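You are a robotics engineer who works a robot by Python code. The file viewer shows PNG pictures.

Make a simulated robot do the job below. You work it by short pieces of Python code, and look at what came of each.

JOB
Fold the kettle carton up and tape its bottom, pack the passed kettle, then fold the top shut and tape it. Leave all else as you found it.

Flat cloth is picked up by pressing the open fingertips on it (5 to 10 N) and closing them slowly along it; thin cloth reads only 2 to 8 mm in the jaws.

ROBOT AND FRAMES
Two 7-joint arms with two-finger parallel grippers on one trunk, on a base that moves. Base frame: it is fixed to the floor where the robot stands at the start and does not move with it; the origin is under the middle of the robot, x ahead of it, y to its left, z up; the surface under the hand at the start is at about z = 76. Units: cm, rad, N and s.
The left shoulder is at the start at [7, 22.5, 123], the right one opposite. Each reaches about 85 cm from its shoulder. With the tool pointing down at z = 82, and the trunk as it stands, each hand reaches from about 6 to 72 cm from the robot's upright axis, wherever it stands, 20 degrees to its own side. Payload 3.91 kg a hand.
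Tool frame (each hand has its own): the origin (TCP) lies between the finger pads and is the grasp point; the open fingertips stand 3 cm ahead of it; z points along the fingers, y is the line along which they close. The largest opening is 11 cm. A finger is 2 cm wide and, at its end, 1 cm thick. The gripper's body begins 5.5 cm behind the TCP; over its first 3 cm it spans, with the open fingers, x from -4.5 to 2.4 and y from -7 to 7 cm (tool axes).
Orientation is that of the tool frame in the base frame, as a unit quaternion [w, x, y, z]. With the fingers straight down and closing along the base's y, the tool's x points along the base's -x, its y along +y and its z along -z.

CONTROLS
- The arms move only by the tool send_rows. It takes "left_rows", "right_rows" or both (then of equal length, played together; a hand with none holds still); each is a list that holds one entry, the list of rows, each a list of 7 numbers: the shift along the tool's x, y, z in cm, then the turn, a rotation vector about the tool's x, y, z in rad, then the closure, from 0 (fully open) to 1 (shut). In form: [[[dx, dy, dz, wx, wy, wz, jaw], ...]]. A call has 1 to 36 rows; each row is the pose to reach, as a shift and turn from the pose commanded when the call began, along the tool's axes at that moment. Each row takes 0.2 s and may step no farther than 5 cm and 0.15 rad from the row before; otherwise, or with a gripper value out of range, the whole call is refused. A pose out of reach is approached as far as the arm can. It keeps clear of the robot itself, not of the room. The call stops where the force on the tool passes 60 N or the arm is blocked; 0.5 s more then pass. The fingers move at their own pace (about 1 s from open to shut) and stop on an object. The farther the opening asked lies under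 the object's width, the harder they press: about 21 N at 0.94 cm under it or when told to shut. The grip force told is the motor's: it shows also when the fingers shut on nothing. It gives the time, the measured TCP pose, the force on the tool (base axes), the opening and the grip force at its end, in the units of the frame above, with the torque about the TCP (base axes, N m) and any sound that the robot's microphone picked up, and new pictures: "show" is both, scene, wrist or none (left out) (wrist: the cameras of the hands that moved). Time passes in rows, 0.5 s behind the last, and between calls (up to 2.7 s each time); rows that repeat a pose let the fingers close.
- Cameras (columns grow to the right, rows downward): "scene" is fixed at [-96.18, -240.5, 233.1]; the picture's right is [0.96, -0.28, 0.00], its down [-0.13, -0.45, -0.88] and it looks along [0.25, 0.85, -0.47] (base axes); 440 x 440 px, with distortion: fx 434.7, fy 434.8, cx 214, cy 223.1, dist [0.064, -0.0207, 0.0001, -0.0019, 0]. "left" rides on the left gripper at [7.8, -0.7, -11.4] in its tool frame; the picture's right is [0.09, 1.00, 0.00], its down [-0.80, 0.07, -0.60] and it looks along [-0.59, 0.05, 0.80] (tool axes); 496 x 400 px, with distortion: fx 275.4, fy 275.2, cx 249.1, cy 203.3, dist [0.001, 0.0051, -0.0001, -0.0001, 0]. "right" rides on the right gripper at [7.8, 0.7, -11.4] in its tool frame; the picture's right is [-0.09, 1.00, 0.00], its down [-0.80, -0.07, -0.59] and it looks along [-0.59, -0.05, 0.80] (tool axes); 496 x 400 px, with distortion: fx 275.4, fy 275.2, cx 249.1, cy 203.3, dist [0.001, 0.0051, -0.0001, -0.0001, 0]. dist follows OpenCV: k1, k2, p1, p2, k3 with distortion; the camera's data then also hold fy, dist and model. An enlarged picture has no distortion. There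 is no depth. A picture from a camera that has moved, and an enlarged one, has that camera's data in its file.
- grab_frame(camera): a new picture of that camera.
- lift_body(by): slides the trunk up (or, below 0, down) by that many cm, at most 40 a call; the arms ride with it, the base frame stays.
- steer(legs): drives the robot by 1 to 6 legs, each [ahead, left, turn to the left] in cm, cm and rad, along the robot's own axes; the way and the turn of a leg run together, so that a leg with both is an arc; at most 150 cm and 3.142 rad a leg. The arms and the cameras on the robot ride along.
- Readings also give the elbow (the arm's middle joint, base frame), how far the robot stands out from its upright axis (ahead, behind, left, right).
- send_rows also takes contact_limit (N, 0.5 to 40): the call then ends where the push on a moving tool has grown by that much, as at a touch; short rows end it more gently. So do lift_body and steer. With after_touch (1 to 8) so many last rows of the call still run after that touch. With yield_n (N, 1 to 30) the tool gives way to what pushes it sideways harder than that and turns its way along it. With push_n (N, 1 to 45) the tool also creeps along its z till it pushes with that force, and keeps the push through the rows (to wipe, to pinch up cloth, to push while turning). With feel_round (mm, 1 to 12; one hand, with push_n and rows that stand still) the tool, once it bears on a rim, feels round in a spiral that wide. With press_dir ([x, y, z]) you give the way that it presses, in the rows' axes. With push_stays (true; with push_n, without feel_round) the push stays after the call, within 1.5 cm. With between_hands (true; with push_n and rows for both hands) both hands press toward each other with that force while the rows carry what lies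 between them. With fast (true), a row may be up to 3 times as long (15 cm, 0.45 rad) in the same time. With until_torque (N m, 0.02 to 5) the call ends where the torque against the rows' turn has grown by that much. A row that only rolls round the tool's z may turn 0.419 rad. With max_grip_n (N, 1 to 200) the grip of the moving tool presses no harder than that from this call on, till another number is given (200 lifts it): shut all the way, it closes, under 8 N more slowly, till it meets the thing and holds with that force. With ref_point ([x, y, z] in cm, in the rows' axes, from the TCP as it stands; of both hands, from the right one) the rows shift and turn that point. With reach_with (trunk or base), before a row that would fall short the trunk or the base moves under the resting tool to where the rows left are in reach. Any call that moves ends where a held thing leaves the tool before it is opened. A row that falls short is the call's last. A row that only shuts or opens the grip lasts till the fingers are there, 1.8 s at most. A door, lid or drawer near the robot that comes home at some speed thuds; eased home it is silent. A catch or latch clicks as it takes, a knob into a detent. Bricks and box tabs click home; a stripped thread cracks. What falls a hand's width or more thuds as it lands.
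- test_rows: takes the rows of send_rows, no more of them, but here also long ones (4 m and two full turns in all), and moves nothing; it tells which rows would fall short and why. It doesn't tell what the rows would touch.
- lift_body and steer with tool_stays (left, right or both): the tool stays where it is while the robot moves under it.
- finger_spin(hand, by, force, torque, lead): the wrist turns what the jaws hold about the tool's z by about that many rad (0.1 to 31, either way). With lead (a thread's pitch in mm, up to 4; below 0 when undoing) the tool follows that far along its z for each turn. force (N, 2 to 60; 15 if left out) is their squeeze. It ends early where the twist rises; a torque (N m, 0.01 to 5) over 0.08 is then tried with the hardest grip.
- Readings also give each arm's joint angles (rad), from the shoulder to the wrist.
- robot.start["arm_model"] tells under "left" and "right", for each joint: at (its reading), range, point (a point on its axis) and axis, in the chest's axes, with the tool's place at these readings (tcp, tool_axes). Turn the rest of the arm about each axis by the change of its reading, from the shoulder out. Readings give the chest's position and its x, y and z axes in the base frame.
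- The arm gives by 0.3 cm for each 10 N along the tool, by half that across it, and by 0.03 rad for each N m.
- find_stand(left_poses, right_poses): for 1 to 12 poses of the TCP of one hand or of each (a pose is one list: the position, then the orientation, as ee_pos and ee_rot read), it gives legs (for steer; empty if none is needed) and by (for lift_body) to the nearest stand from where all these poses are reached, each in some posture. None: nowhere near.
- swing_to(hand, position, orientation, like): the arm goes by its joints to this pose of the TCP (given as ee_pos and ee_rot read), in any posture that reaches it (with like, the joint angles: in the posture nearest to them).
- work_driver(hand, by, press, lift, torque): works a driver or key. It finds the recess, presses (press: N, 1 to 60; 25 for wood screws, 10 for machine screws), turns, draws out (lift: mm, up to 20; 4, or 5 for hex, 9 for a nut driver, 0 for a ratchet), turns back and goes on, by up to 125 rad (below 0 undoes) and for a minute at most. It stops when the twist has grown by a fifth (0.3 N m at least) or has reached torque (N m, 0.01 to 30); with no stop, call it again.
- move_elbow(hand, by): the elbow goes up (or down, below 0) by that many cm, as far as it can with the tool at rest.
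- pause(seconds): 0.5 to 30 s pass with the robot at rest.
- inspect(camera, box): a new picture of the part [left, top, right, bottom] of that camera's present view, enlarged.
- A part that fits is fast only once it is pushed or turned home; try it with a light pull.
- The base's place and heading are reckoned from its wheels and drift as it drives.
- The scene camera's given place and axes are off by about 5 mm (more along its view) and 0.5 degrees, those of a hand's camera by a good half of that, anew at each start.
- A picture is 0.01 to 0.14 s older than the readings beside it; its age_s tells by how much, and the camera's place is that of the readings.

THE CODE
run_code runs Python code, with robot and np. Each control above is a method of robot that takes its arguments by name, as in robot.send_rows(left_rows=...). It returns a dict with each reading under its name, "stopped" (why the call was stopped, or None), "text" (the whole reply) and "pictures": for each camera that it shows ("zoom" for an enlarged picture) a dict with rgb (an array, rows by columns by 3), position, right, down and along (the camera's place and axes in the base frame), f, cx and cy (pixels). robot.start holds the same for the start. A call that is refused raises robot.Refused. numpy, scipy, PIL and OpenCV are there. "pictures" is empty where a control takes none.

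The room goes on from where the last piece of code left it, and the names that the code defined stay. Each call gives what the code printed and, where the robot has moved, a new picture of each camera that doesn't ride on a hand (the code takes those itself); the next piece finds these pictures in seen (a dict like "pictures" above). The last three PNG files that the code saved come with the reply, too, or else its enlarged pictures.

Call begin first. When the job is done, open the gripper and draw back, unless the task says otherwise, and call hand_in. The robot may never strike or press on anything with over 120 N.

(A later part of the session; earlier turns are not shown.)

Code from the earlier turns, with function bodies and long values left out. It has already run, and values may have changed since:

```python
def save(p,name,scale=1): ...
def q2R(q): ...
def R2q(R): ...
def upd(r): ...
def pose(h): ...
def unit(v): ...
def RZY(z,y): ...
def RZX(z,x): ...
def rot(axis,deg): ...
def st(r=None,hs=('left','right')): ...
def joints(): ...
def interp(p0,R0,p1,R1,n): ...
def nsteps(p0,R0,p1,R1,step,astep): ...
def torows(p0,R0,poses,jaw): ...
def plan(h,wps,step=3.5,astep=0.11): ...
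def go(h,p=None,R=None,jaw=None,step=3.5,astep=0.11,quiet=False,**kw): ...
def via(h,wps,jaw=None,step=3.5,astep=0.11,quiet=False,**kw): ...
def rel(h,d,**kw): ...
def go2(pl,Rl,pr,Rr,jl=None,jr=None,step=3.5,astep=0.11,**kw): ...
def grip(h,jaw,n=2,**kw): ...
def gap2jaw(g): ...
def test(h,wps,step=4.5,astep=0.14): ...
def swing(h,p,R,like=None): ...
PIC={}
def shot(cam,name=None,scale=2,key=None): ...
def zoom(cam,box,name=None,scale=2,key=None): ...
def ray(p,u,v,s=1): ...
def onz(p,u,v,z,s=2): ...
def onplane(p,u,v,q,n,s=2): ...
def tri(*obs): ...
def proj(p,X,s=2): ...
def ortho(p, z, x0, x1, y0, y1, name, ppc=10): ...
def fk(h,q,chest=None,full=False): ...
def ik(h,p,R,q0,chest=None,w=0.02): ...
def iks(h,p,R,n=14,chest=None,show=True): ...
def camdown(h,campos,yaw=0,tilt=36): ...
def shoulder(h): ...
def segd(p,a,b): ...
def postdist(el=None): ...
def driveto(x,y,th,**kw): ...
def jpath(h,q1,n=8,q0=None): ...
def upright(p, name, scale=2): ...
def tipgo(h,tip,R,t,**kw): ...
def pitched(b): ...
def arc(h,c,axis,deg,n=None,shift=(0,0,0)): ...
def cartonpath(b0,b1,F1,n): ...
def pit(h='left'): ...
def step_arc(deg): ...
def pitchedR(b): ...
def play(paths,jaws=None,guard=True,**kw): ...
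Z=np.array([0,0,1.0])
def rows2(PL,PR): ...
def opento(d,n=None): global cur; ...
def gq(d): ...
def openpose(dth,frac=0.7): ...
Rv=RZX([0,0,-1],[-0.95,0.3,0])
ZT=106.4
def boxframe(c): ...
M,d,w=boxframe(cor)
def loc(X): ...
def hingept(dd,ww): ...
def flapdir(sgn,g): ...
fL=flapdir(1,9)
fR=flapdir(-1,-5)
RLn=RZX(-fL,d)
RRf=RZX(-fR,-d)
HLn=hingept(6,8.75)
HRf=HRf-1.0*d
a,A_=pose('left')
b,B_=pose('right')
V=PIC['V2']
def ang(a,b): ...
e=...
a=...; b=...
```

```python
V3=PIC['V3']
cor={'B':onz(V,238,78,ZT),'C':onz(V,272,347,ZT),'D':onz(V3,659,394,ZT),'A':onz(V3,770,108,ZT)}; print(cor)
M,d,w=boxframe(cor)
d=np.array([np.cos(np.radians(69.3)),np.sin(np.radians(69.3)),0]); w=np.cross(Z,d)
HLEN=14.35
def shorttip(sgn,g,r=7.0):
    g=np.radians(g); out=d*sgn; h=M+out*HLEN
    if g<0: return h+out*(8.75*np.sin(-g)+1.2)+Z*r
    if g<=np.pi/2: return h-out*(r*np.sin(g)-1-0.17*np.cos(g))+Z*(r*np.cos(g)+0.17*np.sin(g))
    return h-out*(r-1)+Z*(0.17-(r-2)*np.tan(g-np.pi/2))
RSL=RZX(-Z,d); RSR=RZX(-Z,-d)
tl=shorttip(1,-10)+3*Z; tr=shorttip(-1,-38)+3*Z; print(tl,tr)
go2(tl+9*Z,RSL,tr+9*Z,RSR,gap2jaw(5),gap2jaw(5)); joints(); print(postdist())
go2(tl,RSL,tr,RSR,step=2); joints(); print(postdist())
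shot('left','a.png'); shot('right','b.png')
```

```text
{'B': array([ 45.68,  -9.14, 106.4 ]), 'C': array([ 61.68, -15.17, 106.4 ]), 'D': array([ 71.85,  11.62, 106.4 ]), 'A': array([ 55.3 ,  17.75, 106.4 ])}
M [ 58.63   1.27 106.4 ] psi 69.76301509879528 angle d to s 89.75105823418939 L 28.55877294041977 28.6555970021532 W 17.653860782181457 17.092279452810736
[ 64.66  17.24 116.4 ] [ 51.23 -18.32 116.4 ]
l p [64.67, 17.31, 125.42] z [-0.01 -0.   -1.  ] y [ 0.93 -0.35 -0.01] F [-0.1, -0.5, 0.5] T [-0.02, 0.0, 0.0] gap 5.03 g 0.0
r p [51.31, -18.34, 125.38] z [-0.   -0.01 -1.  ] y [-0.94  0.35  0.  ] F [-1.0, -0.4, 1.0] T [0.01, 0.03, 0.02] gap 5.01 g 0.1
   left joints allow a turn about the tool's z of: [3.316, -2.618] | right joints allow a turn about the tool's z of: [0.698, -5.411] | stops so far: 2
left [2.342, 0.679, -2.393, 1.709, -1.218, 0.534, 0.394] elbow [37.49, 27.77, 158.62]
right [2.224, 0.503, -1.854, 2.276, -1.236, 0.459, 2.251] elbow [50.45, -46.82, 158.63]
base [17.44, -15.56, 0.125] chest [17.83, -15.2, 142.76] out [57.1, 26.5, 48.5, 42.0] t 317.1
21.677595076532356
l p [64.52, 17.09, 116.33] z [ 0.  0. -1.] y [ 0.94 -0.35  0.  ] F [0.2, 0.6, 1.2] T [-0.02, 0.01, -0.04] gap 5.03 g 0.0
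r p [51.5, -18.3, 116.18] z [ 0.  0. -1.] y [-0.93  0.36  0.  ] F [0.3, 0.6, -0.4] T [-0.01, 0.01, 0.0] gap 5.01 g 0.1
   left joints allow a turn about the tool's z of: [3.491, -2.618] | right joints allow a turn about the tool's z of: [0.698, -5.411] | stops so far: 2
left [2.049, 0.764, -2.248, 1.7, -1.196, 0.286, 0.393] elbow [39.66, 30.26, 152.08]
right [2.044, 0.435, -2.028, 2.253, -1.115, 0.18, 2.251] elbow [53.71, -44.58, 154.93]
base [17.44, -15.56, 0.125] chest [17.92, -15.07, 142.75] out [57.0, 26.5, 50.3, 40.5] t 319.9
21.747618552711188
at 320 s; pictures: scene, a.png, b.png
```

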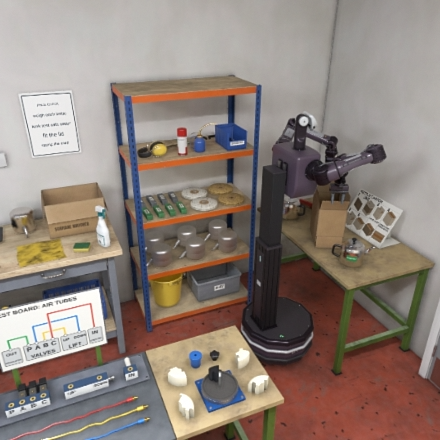

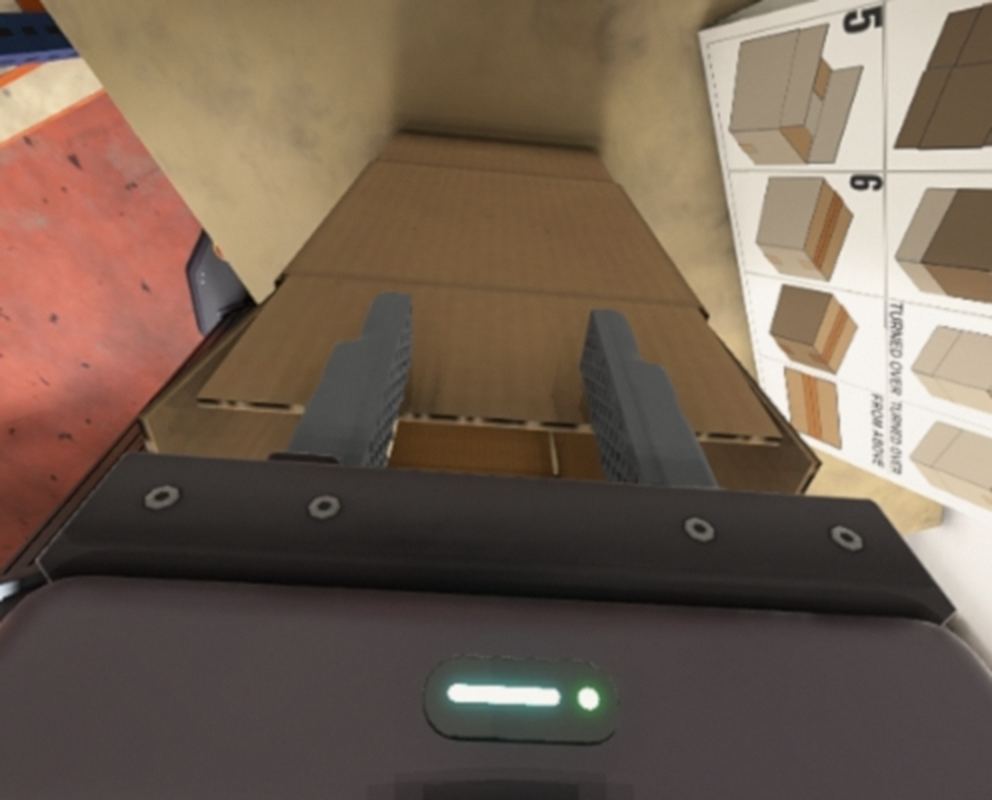

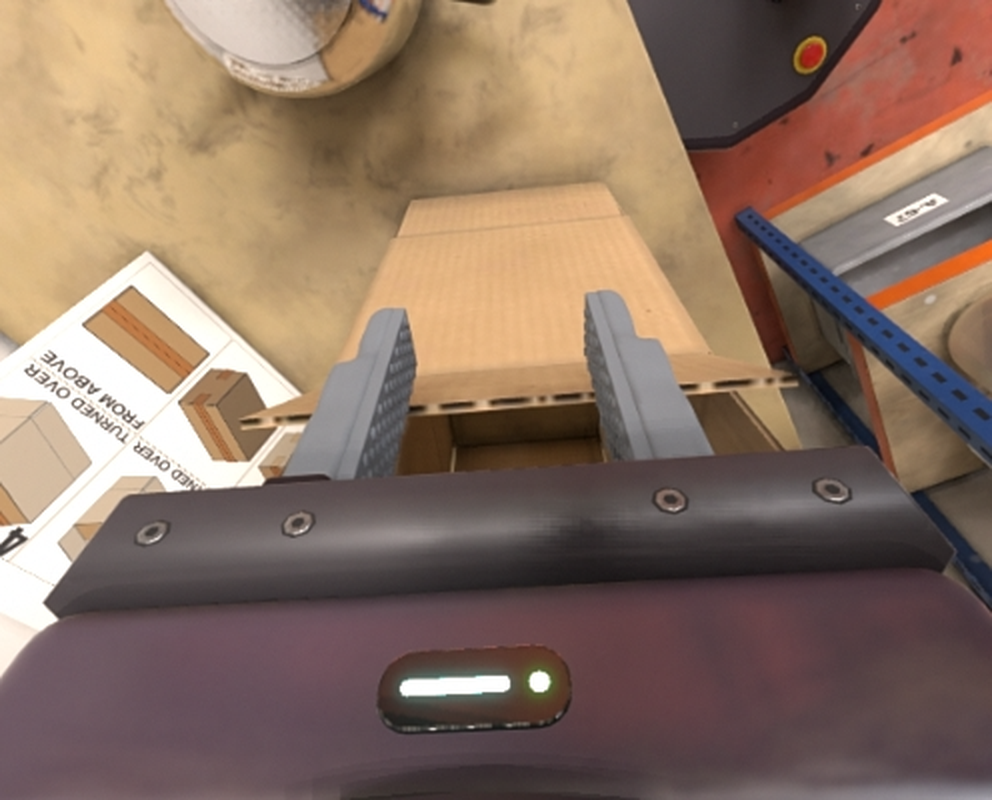

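```python
def fold_short(keys,n=5):
    # keys: (gl,rl,gr,rr)
    global FS
    for k in keys:
        PL=[];PR=[]
        for i in range(1,n+1):
            x=np.array(FS)+(np.array(k)-np.array(FS))*i/n
            PL.append((shorttip(1,x[0],x[1])+3*Z,RSL)); PR.append((shorttip(-1,x[2],x[3])+3*Z,RSR))
        r=play({'left':PL+[PL[-1]]*2,'right':PR+[PR[-1]]*2}); FS=k
        fl=np.array(r['left_ft_force']); fr=np.array(r['right_ft_force'])
        print(k,'L d,w,z',np.array([fl@d,fl@w,fl[2]]),'R',np.array([fr@d,fr@w,fr[2]]),r['stopped'],'out of reach' in r['text'])
        if r['stopped']: break
FS=(-10,7,-38,7)
fold_short([(0,7.5,-26,5.5),(10,7.5,0,5.2),(28,7.5,18,5.2),(48,7.3,42,5.6)])
shot('left','a.png'); shot('right','b.png')
zoom('scene',[280,165,380,265],'c.png')
```

```text
(0, 7.5, -26, 5.5) L d,w,z [ 1.11 -0.11  0.3 ] R [-0.14  0.37 -0.1 ] None False
(10, 7.5, 0, 5.2) L d,w,z [2.22 0.63 1.3 ] R [-2.5   0.12  7.5 ] None False
(28, 7.5, 18, 5.2) L d,w,z [ 2.83 -0.43  2.2 ] R [-2.5   0.12  1.6 ] None False
(48, 7.3, 42, 5.6) L d,w,z [2.19 0.72 2.9 ] R [-3.87 -0.5   2.1 ] None False
at 326 s; pictures: scene, a.png, b.png, c.png
```

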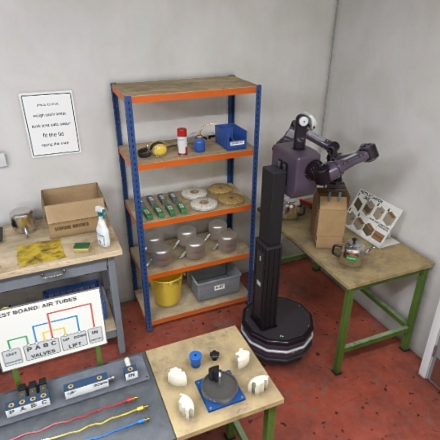

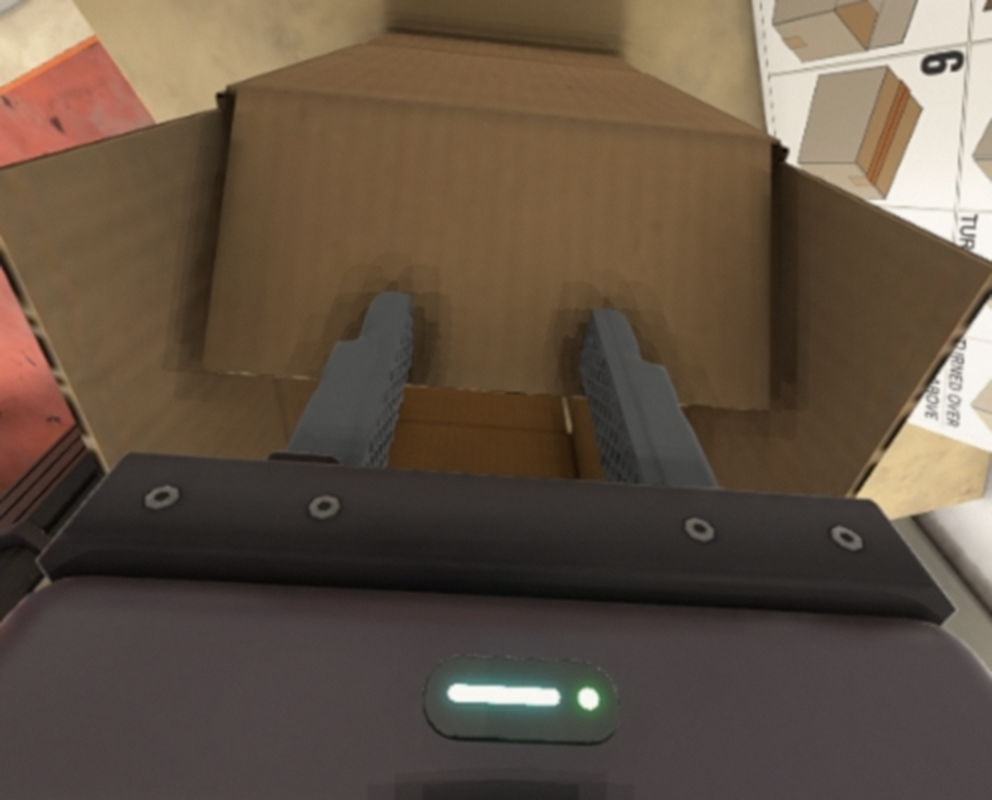

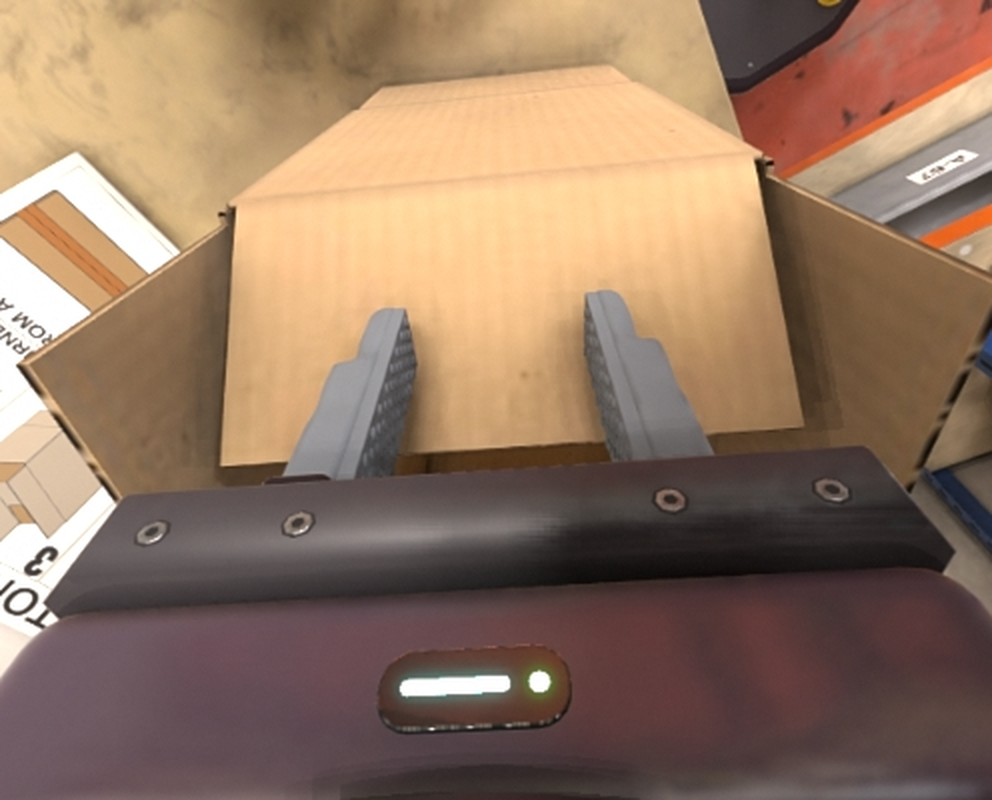

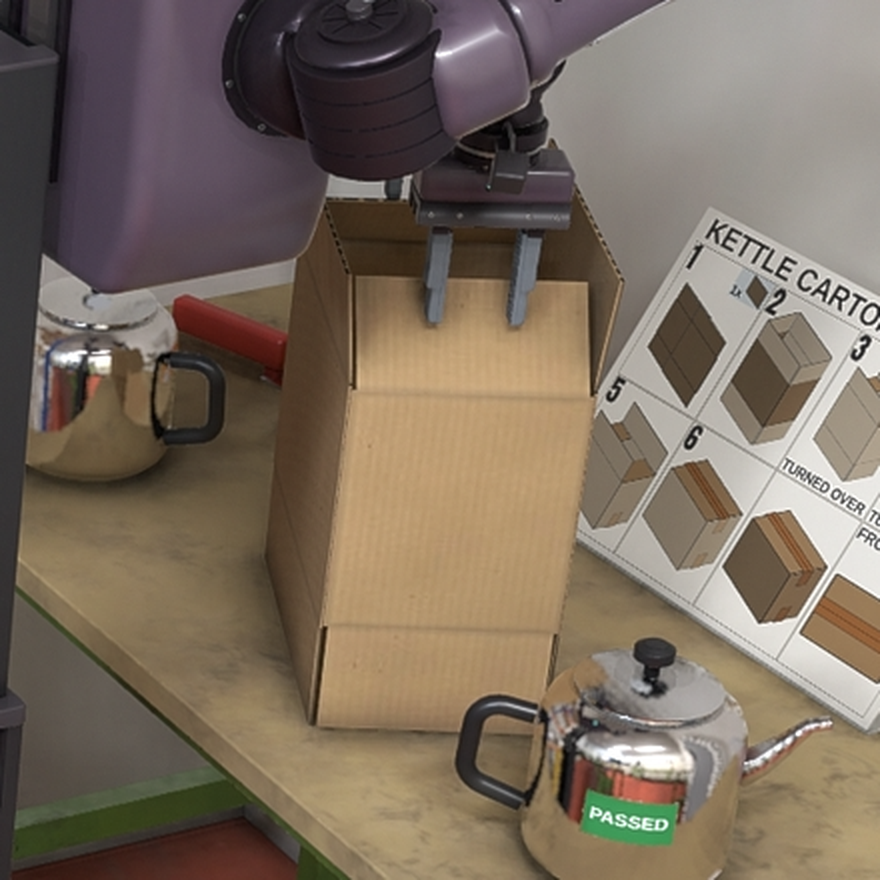

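```python
fold_short([(70,7.1,68,5.9),(90,7.0,90,6.3),(102,7.0,102,6.4),(113,7.0,113,6.4)])
shot('left','a.png')
a,A_=pose('left'); b,B_=pose('right')
go2(a+6*Z,None,b+6*Z,None,step=1)
robot.pause(seconds=2)
F1=shot('left','b.png',key='FS1'); F2=shot('right','c.png',key='FS2')
```

```text
(70, 7.1, 68, 5.9) L d,w,z [-0.22  0.88  2.7 ] R [-2.87  1.37  3.5 ] None False
(90, 7.0, 90, 6.3) L d,w,z [ 0.54 -0.01  2.8 ] R [-1.9  -1.47  2.6 ] None False
(102, 7.0, 102, 6.4) L d,w,z [-0.41 -0.05  3.7 ] R [ 0.33 -1.16  5.3 ] None False
(113, 7.0, 113, 6.4) L d,w,z [1.14 1.5  3.8 ] R [-0.07  0.19  4.5 ] None False
l p [61.73, 9.33, 113.32] z [ 0.  0. -1.] y [ 0.94 -0.35  0.  ] F [0.1, 0.9, 0.3] T [0.02, -0.02, 0.0] gap 5.01 g 0.0
r p [55.37, -7.12, 113.39] z [-0.01  0.   -1.  ] y [-0.94  0.35  0.01] F [-0.5, -0.3, -1.2] T [0.01, 0.0, -0.01] gap 4.98 g 0.0
   left joints allow a turn about the tool's z of: [3.665, -2.443] | right joints allow a turn about the tool's z of: [0.873, -3.491] | stops so far: 2
at 336 s; pictures: scene, a.png, b.png, c.png
```

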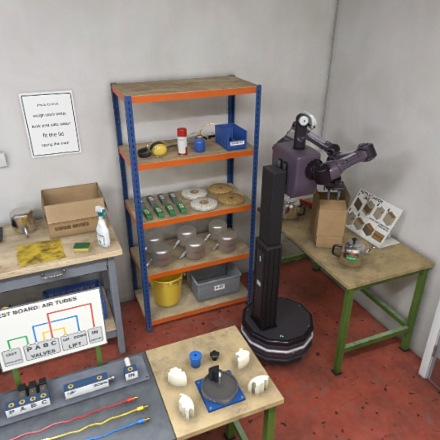

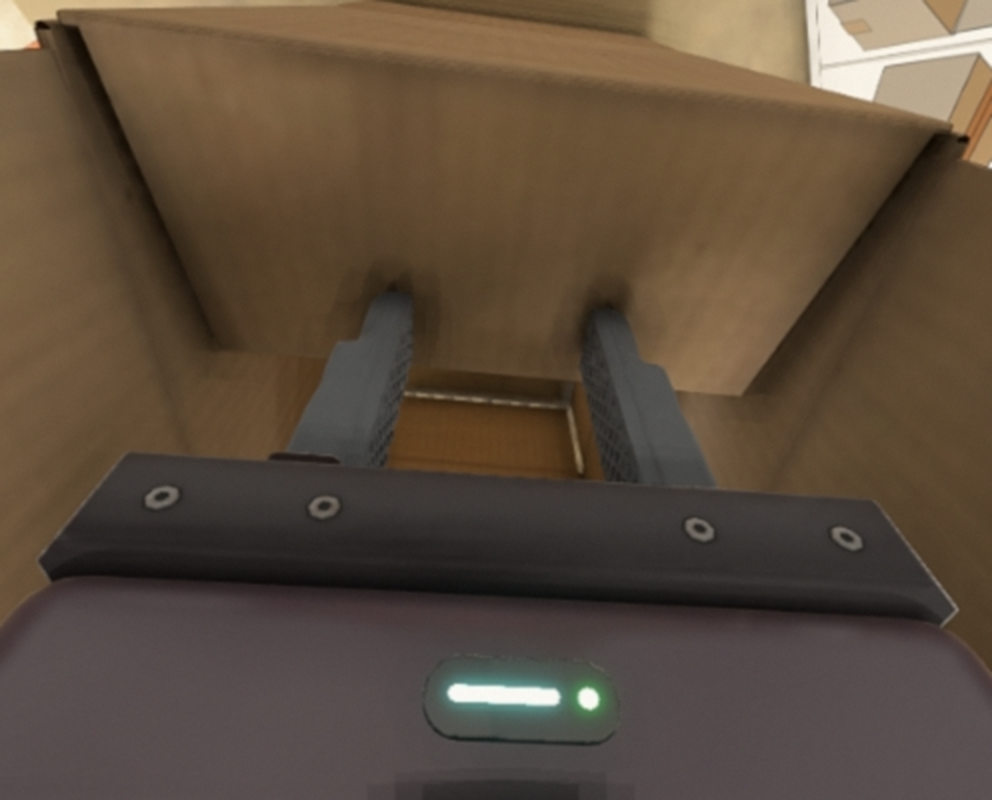

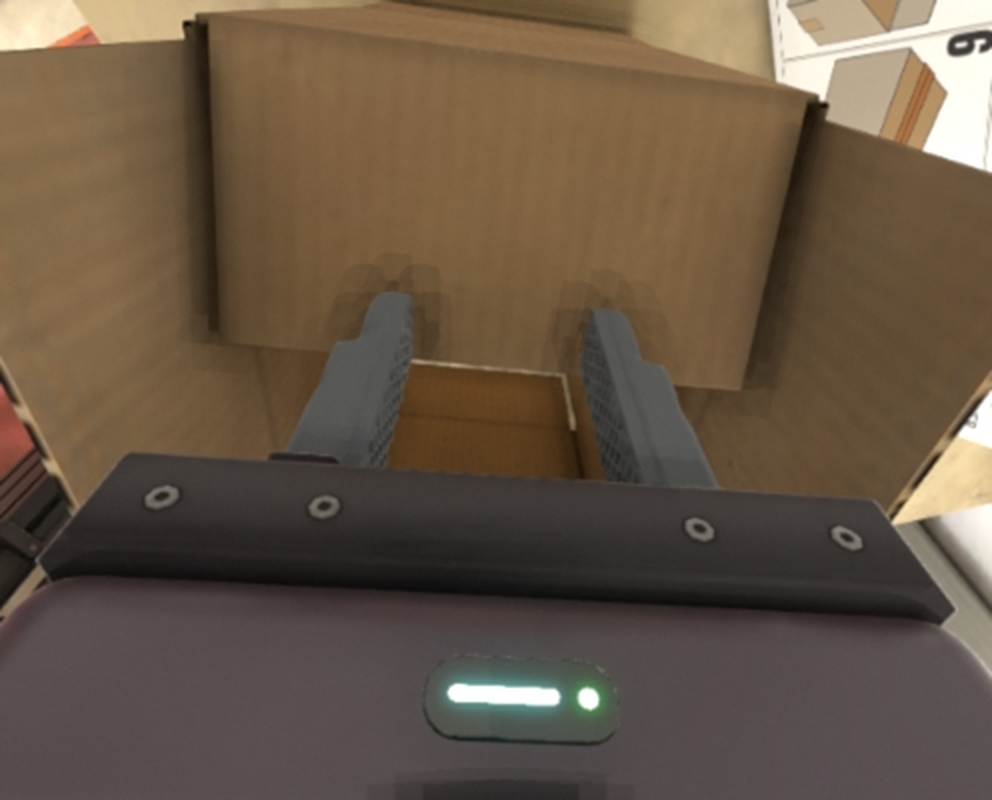

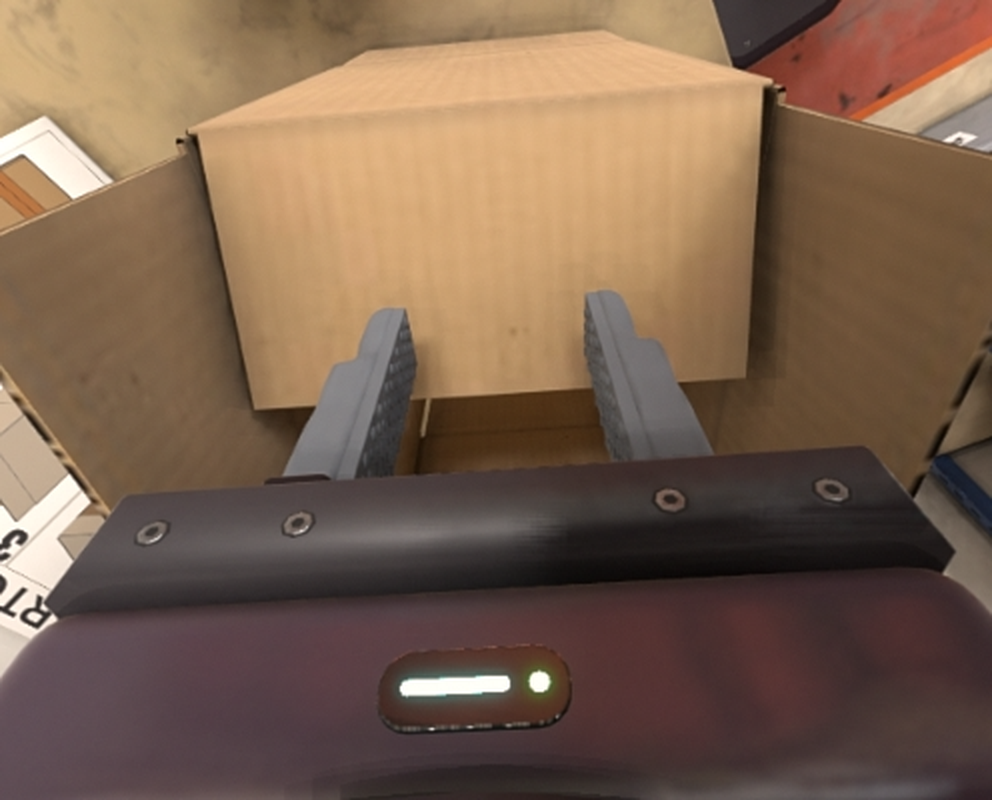

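```python
def bywidth(p,a,b,W):
    f=lambda z:np.linalg.norm(onz(p,*a,z)-onz(p,*b,z))-W
    from scipy.optimize import brentq
    z=brentq(f,70,p['position'][2]-2); return (onz(p,*a,z)+onz(p,*b,z))/2
for p,h,t in[(PIC['FS1'],((208,17),(808,98)),((222,342),(742,389))),(PIC['FS2'],((200,133),(765,84)),((255,409),(745,377)))]:
    Wd=np.linalg.norm(onz(p,*h[0],106.5)-onz(p,*h[1],106.5)); H=(onz(p,*h[0],106.5)+onz(p,*h[1],106.5))/2
    T=bywidth(p,*t,Wd); print(Wd,loc(H),loc(T),np.linalg.norm(T-H),'angle',np.degrees(np.arctan2(np.linalg.norm((T-H)[:2]),(T-H)[2])))
zoom('scene',[295,175,355,235],'c.png')
```

```text
16.608895440753066 [ 14.95  -0.05 106.5 ] [  6.86   0.03 109.5 ] 8.63672464913489 angle 69.64359175006237
16.69425708987766 [-14.2   -0.12 106.5 ] [ -6.03  -0.31 109.45] 8.68832521495752 angle 70.15522515594816
at 336 s; pictures: c.png
```

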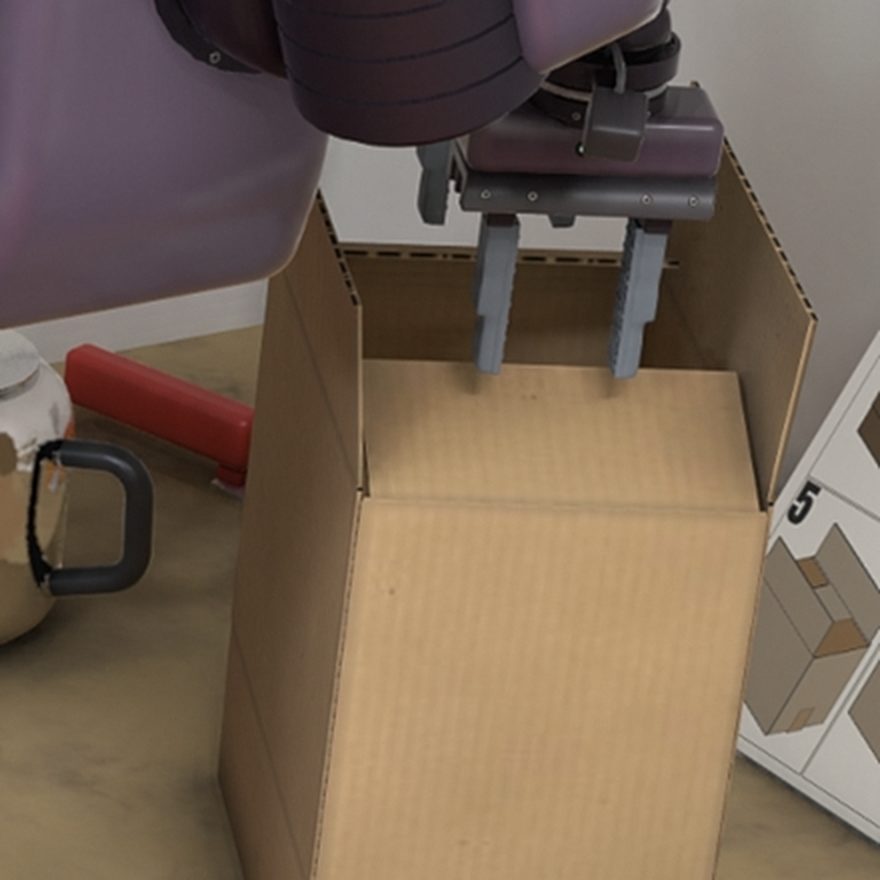

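```python
M=M+0.37*d; HLEN=14.4
def shorttip(sgn,g,r=7.0):
    gd=g; g=np.radians(g); out=d*sgn; h=M+out*HLEN
    if g<0: return h+out*(8.75*np.sin(-g)+1.2)+Z*r
    if g<=np.pi/2: return h-out*(r*np.sin(g)-1-0.17*np.cos(g))+Z*(r*np.cos(g)+0.17*np.sin(g))
    rr=r-2+(gd-90)/50*1.8
    return h-out*(rr*np.sin(g)+1)+Z*(0.17+rr*np.cos(g))
FS=(60,7,60,7)
fold_short([(90,7,90,7),(115,7,115,7),(130,7,130,7),(141,7,141,7)])
shot('left','a.png')
robot.pause(seconds=1)
fold_short([(110,7,110,7)])
a,A_=pose('left'); b,B_=pose('right')
go2([a[0],a[1],113.3],None,[b[0],b[1],113.3],None,step=1)
robot.pause(seconds=2)
F1=shot('left','b.png',key='FS1'); F2=shot('right','c.png',key='FS2')
```

```text
(90, 7, 90, 7) L d,w,z [-0.37 -0.14  0.5 ] R [0.25 0.2  1.5 ] None False
(115, 7, 115, 7) L d,w,z [0.4  0.36 3.6 ] R [-0.4   0.49  3.3 ] None False
(130, 7, 130, 7) L d,w,z [-1.12  0.43  4.  ] R [1.16 0.33 5.  ] None False
(141, 7, 141, 7) L d,w,z [-1.68  0.76  4.4 ] R [3.52 0.58 9.  ] None False
(110, 7, 110, 7) L d,w,z [ 0.25  0.2  -0.1 ] R [0.05 0.44 1.1 ] None False
l p [61.78, 9.26, 113.21] z [-0.  0. -1.] y [ 0.94 -0.35 -0.  ] F [0.3, -0.3, -0.1] T [0.0, -0.01, 0.0] gap 5.02 g 0.1
r p [55.96, -5.99, 113.3] z [-0.   -0.01 -1.  ] y [-0.94  0.34 -0.  ] F [-0.1, 0.5, 0.6] T [-0.02, -0.02, 0.0] gap 5.01 g 0.1
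   left joints allow a turn about the tool's z of: [3.665, -2.443] | right joints allow a turn about the tool's z of: [0.873, -3.142] | stops so far: 2
at 348 s; pictures: scene, a.png, b.png, c.png
```

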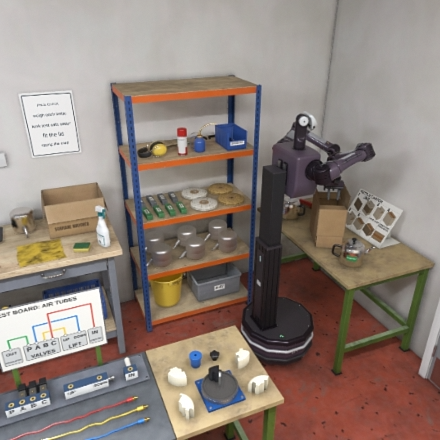

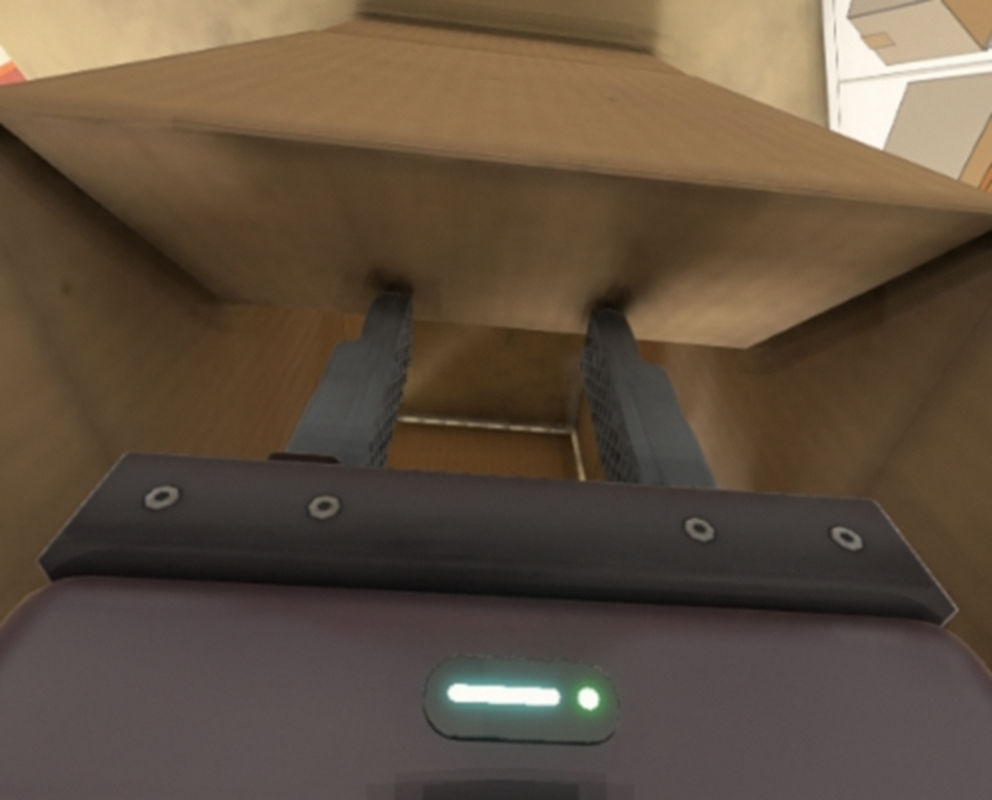

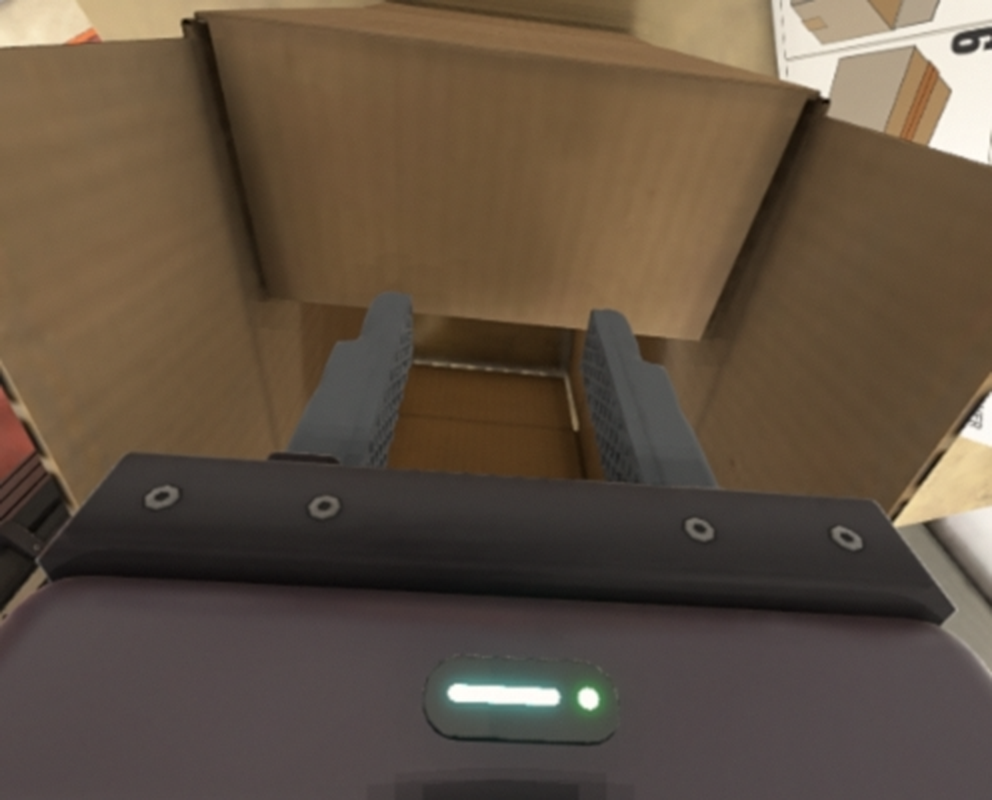

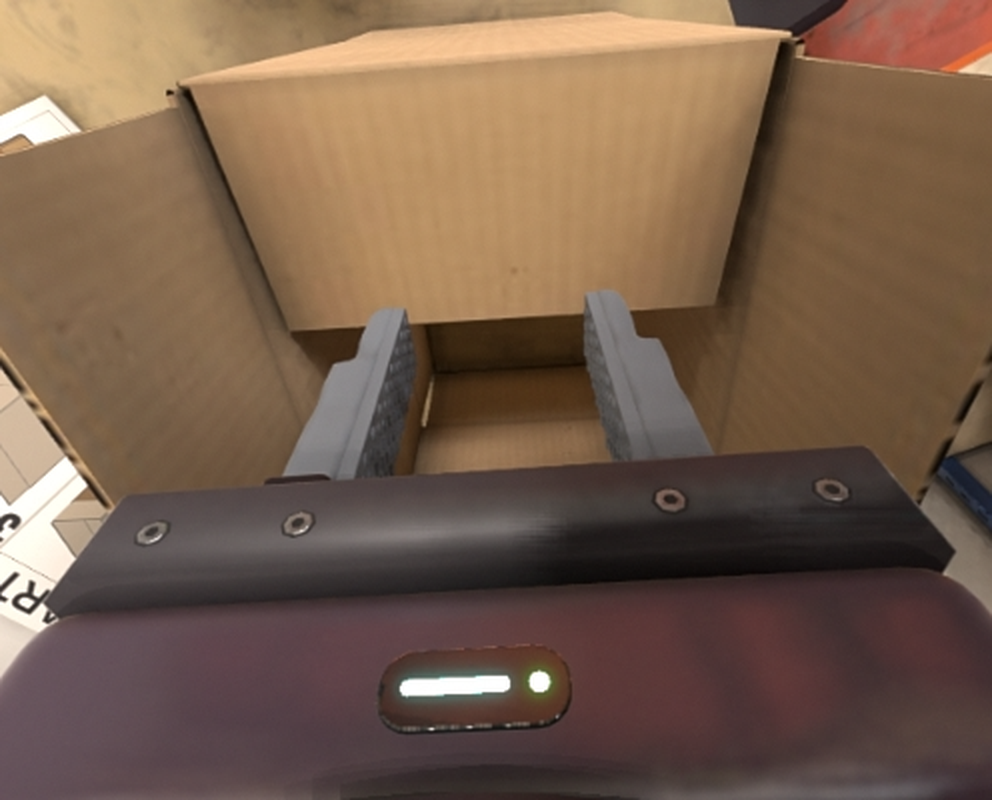

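```python
for p,h,t in[(PIC['FS1'],((208,14),(810,96)),((272,298),(700,339))),(PIC['FS2'],((190,87),(780,38)),((291,330),(716,305)))]:
    Wd=np.linalg.norm(onz(p,*h[0],106.5)-onz(p,*h[1],106.5)); H=(onz(p,*h[0],106.5)+onz(p,*h[1],106.5))/2
    T=bywidth(p,*t,Wd); print(Wd,loc(H),loc(T),np.linalg.norm(T-H),'angle',np.degrees(np.arctan2(np.linalg.norm((T-H)[:2]),(T-H)[2])))
joints()
```

```text
16.686377695332094 [ 14.67   0.03 106.5 ] [  5.95   0.12 105.19] 8.826433063661021 angle 98.56030693952796
16.646504744182177 [-14.59  -0.37 106.5 ] [ -6.03  -0.43 105.31] 8.643768348748994 angle 97.94347136697182
left [1.922, 0.674, -2.133, 1.834, -1.183, 0.173, 0.637] elbow [42.37, 27.96, 150.2]
right [1.902, 0.035, -2.002, 1.763, -1.105, 0.246, 2.189] elbow [55.47, -32.49, 151.71]
base [17.44, -15.56, 0.125] chest [17.98, -15.14, 142.71] out [53.2, 26.5, 47.9, 28.8] t 346.3
at 348 s; pictures: none, as the robot has not moved
```

```python
HW=8.72
def longpose(sgn,g,r=5.6,dd=-3.0):
    gd=g; g=np.radians(g); out=w*sgn; h=M+out*HW+d*dd
    tilt=np.radians(17*np.clip((gd-10)/60,0,1)); zt=-Z*np.cos(tilt)-out*np.sin(tilt)
    R=RZX(zt,out)
    if g<0: edge=h+out*(8.75*np.sin(-g)+0.2)+Z*r
    else: edge=h-out*(r*np.sin(g)-0.17*np.cos(g))+Z*(r*np.cos(g)+0.17*np.sin(g))
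    # inner fingertip edge is at tool (-1,0,3); for steep folds the outer edge (+1) is lower
    p=edge-R@np.array([-1,0,3.0])
    n=out*np.cos(g)+Z*np.sin(g); pen=-(R@np.array([2,0,0]))@n
    if g>0 and pen>0: p=p+n*pen
    return p,R
a,A_=pose('left'); b,B_=pose('right')
go2([a[0],a[1],122],None,[b[0],b[1],122],None)
pl,Rl=longpose(1,-22); pr,Rr=longpose(-1,-22); print(pl,pr)
Q=[(longpose(1,g),longpose(-1,g)) for g in(-22,0,30,60,90)]
PL=[(pl+7*Z,Rl)]+[q[0] for q in Q]; PR=[(pr+7*Z,Rr)]+[q[1] for q in Q]
print(robot.test_rows(**rows2(PL,PR))['text'])
```

```text
l p [61.67, 9.12, 122.03] z [-0.    0.01 -1.  ] y [ 0.94 -0.35 -0.01] F [0.6, 0.4, -0.2] T [0.02, 0.01, 0.01] gap 5.02 g 0.0
r p [55.89, -6.19, 122.02] z [-0.   -0.01 -1.  ] y [-0.94  0.34 -0.  ] F [-0.3, 0.0, -0.9] T [0.02, 0.01, -0.01] gap 5.01 g 0.0
   left joints allow a turn about the tool's z of: [3.665, -2.269] | right joints allow a turn about the tool's z of: [0.873, -4.538] | stops so far: 2
[ 45.35   3.47 115.  ] [ 70.04  -5.86 115.  ]
every row is in reach
at 350 s; pictures: scene
```

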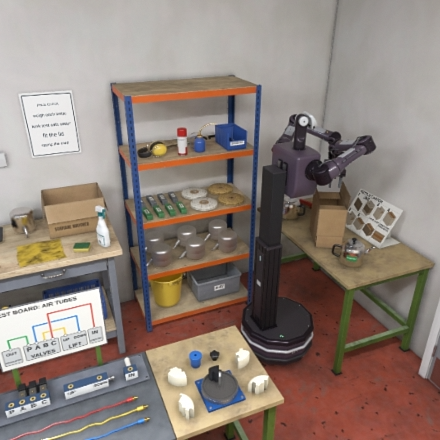

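```python
go('right',pr+7*Z,Rr,jaw=gap2jaw(7))
go('left',pl+7*Z,Rl,jaw=gap2jaw(7)); joints(); print(postdist())
go2(pl,Rl,pr,Rr,step=2); print(postdist())
shot('left','a.png'); shot('right','b.png')
```

```text
r p [70.12, -5.63, 122.22] z [ 0.  0. -1.] y [-0.35 -0.94 -0.  ] F [0.2, 0.3, -0.8] T [0.03, 0.01, -0.04] gap 6.99 g 0.1
   right joints allow a turn about the tool's z of: [2.967, -3.665] | stops so far: 2
l p [45.29, 3.4, 122.08] z [ 0.  0. -1.] y [0.36 0.93 0.  ] F [-0.6, 0.2, 0.0] T [0.02, -0.04, 0.02] gap 7.0 g 0.0
   left joints allow a turn about the tool's z of: [5.76, -0.175] | stops so far: 2
left [2.236, 0.799, -1.976, 2.51, -1.26, 0.337, 2.754] elbow [36.76, 30.13, 155.94]
right [2.15, -0.098, -2.279, 1.328, -0.941, 0.726, 0.372] elbow [52.02, -28.96, 158.05]
base [17.44, -15.56, 0.125] chest [17.8, -15.06, 142.73] out [62.6, 26.5, 50.3, 28.5] t 358.1
20.261583553877358
l p [45.29, 3.45, 115.1] z [-0. -0. -1.] y [ 0.36  0.93 -0.  ] F [0.6, 0.6, -0.1] T [0.0, -0.01, -0.04] gap 7.0 g 0.0
r p [70.17, -6.01, 114.95] z [ 0. -0. -1.] y [-0.36 -0.93  0.  ] F [-0.2, -0.4, 0.1] T [0.01, 0.0, -0.01] gap 6.99 g 0.2
   left joints allow a turn about the tool's z of: [5.76, -0.349] | right joints allow a turn about the tool's z of: [2.967, -3.491] | stops so far: 2
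22.25049360140642
at 361 s; pictures: scene, a.png, b.png
```

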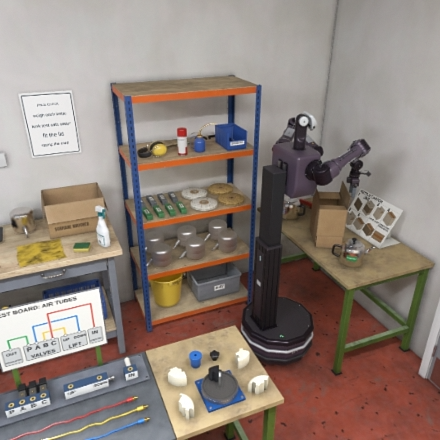

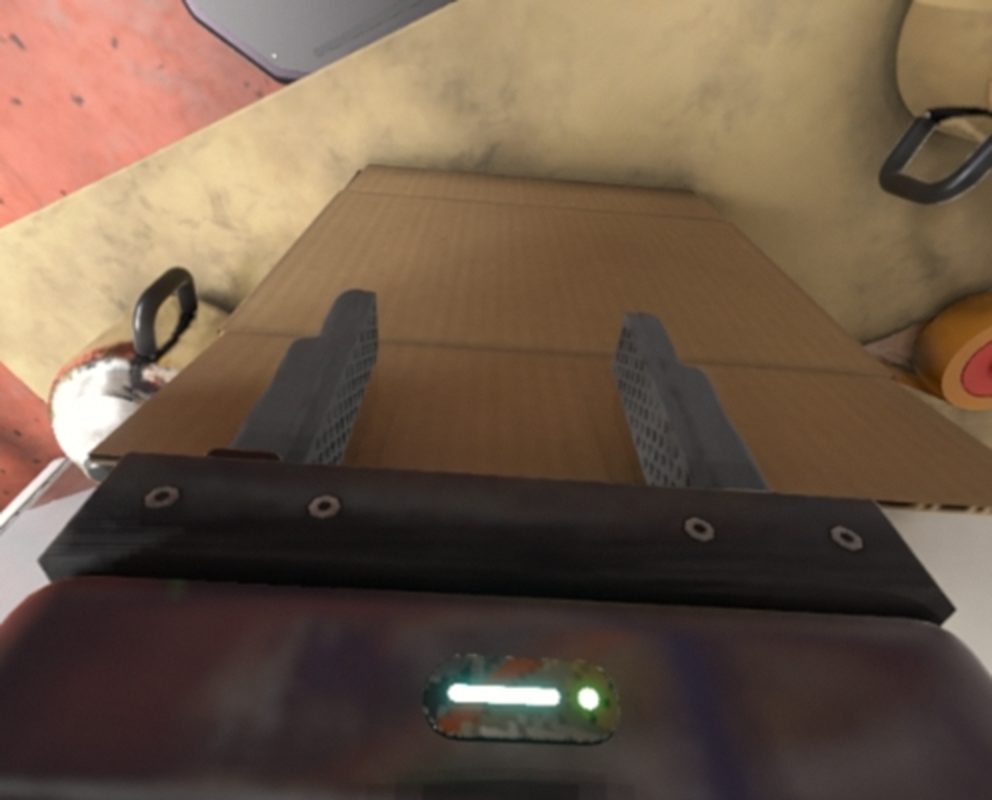

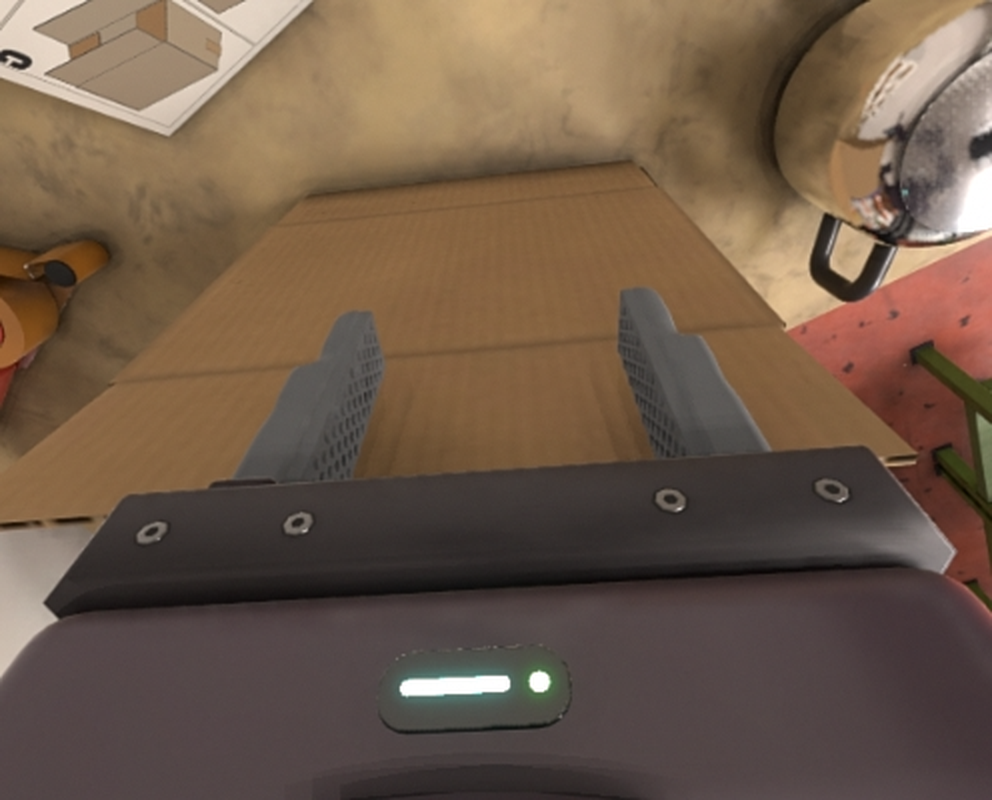

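```python
def fold_long(keys,n=5,**kw):
    global FL
    for k in keys:
        PL=[];PR=[]
        for i in range(1,n+1):
            x=np.array(FL)+(np.array(k)-np.array(FL))*i/n
            PL.append(longpose(1,x[0],**kw)); PR.append(longpose(-1,x[1],**kw))
        r=play({'left':PL+[PL[-1]]*2,'right':PR+[PR[-1]]*2}); FL=k
        fl=np.array(r['left_ft_force']); fr=np.array(r['right_ft_force'])
        print(k,'L d,w,z',np.array([fl@d,fl@w,fl[2]]),'R',np.array([fr@d,fr@w,fr[2]]),r['stopped'],'out of reach' in r['text'])
        if r['stopped'] or 'out of reach' in r['text']: print(r['text'][-400:]); break
FL=(-22,-22)
fold_long([(-8,-8),(10,10),(35,35),(60,60),(80,80)])
shot('left','a.png'); shot('right','b.png')
zoom('scene',[280,165,380,265],'c.png')
```

```text
(-8, -8) L d,w,z [-0.26  0.12 -0.1 ] R [ 0.1   0.57 -1.  ] None False
(10, 10) L d,w,z [-0.76  3.13  1.1 ] R [ 0.44 -4.    1.1 ] None False
(35, 35) L d,w,z [0.21 5.96 4.9 ] R [ 0.01 -5.13  4.7 ] None False
(60, 60) L d,w,z [-1.62  5.7   3.6 ] R [ 0.22 -5.69  4.5 ] None False
(80, 80) L d,w,z [0.14 4.44 8.1 ] R [ 0.77 -5.16  7.3 ] None False
at 369 s; pictures: scene, a.png, b.png, c.png
```

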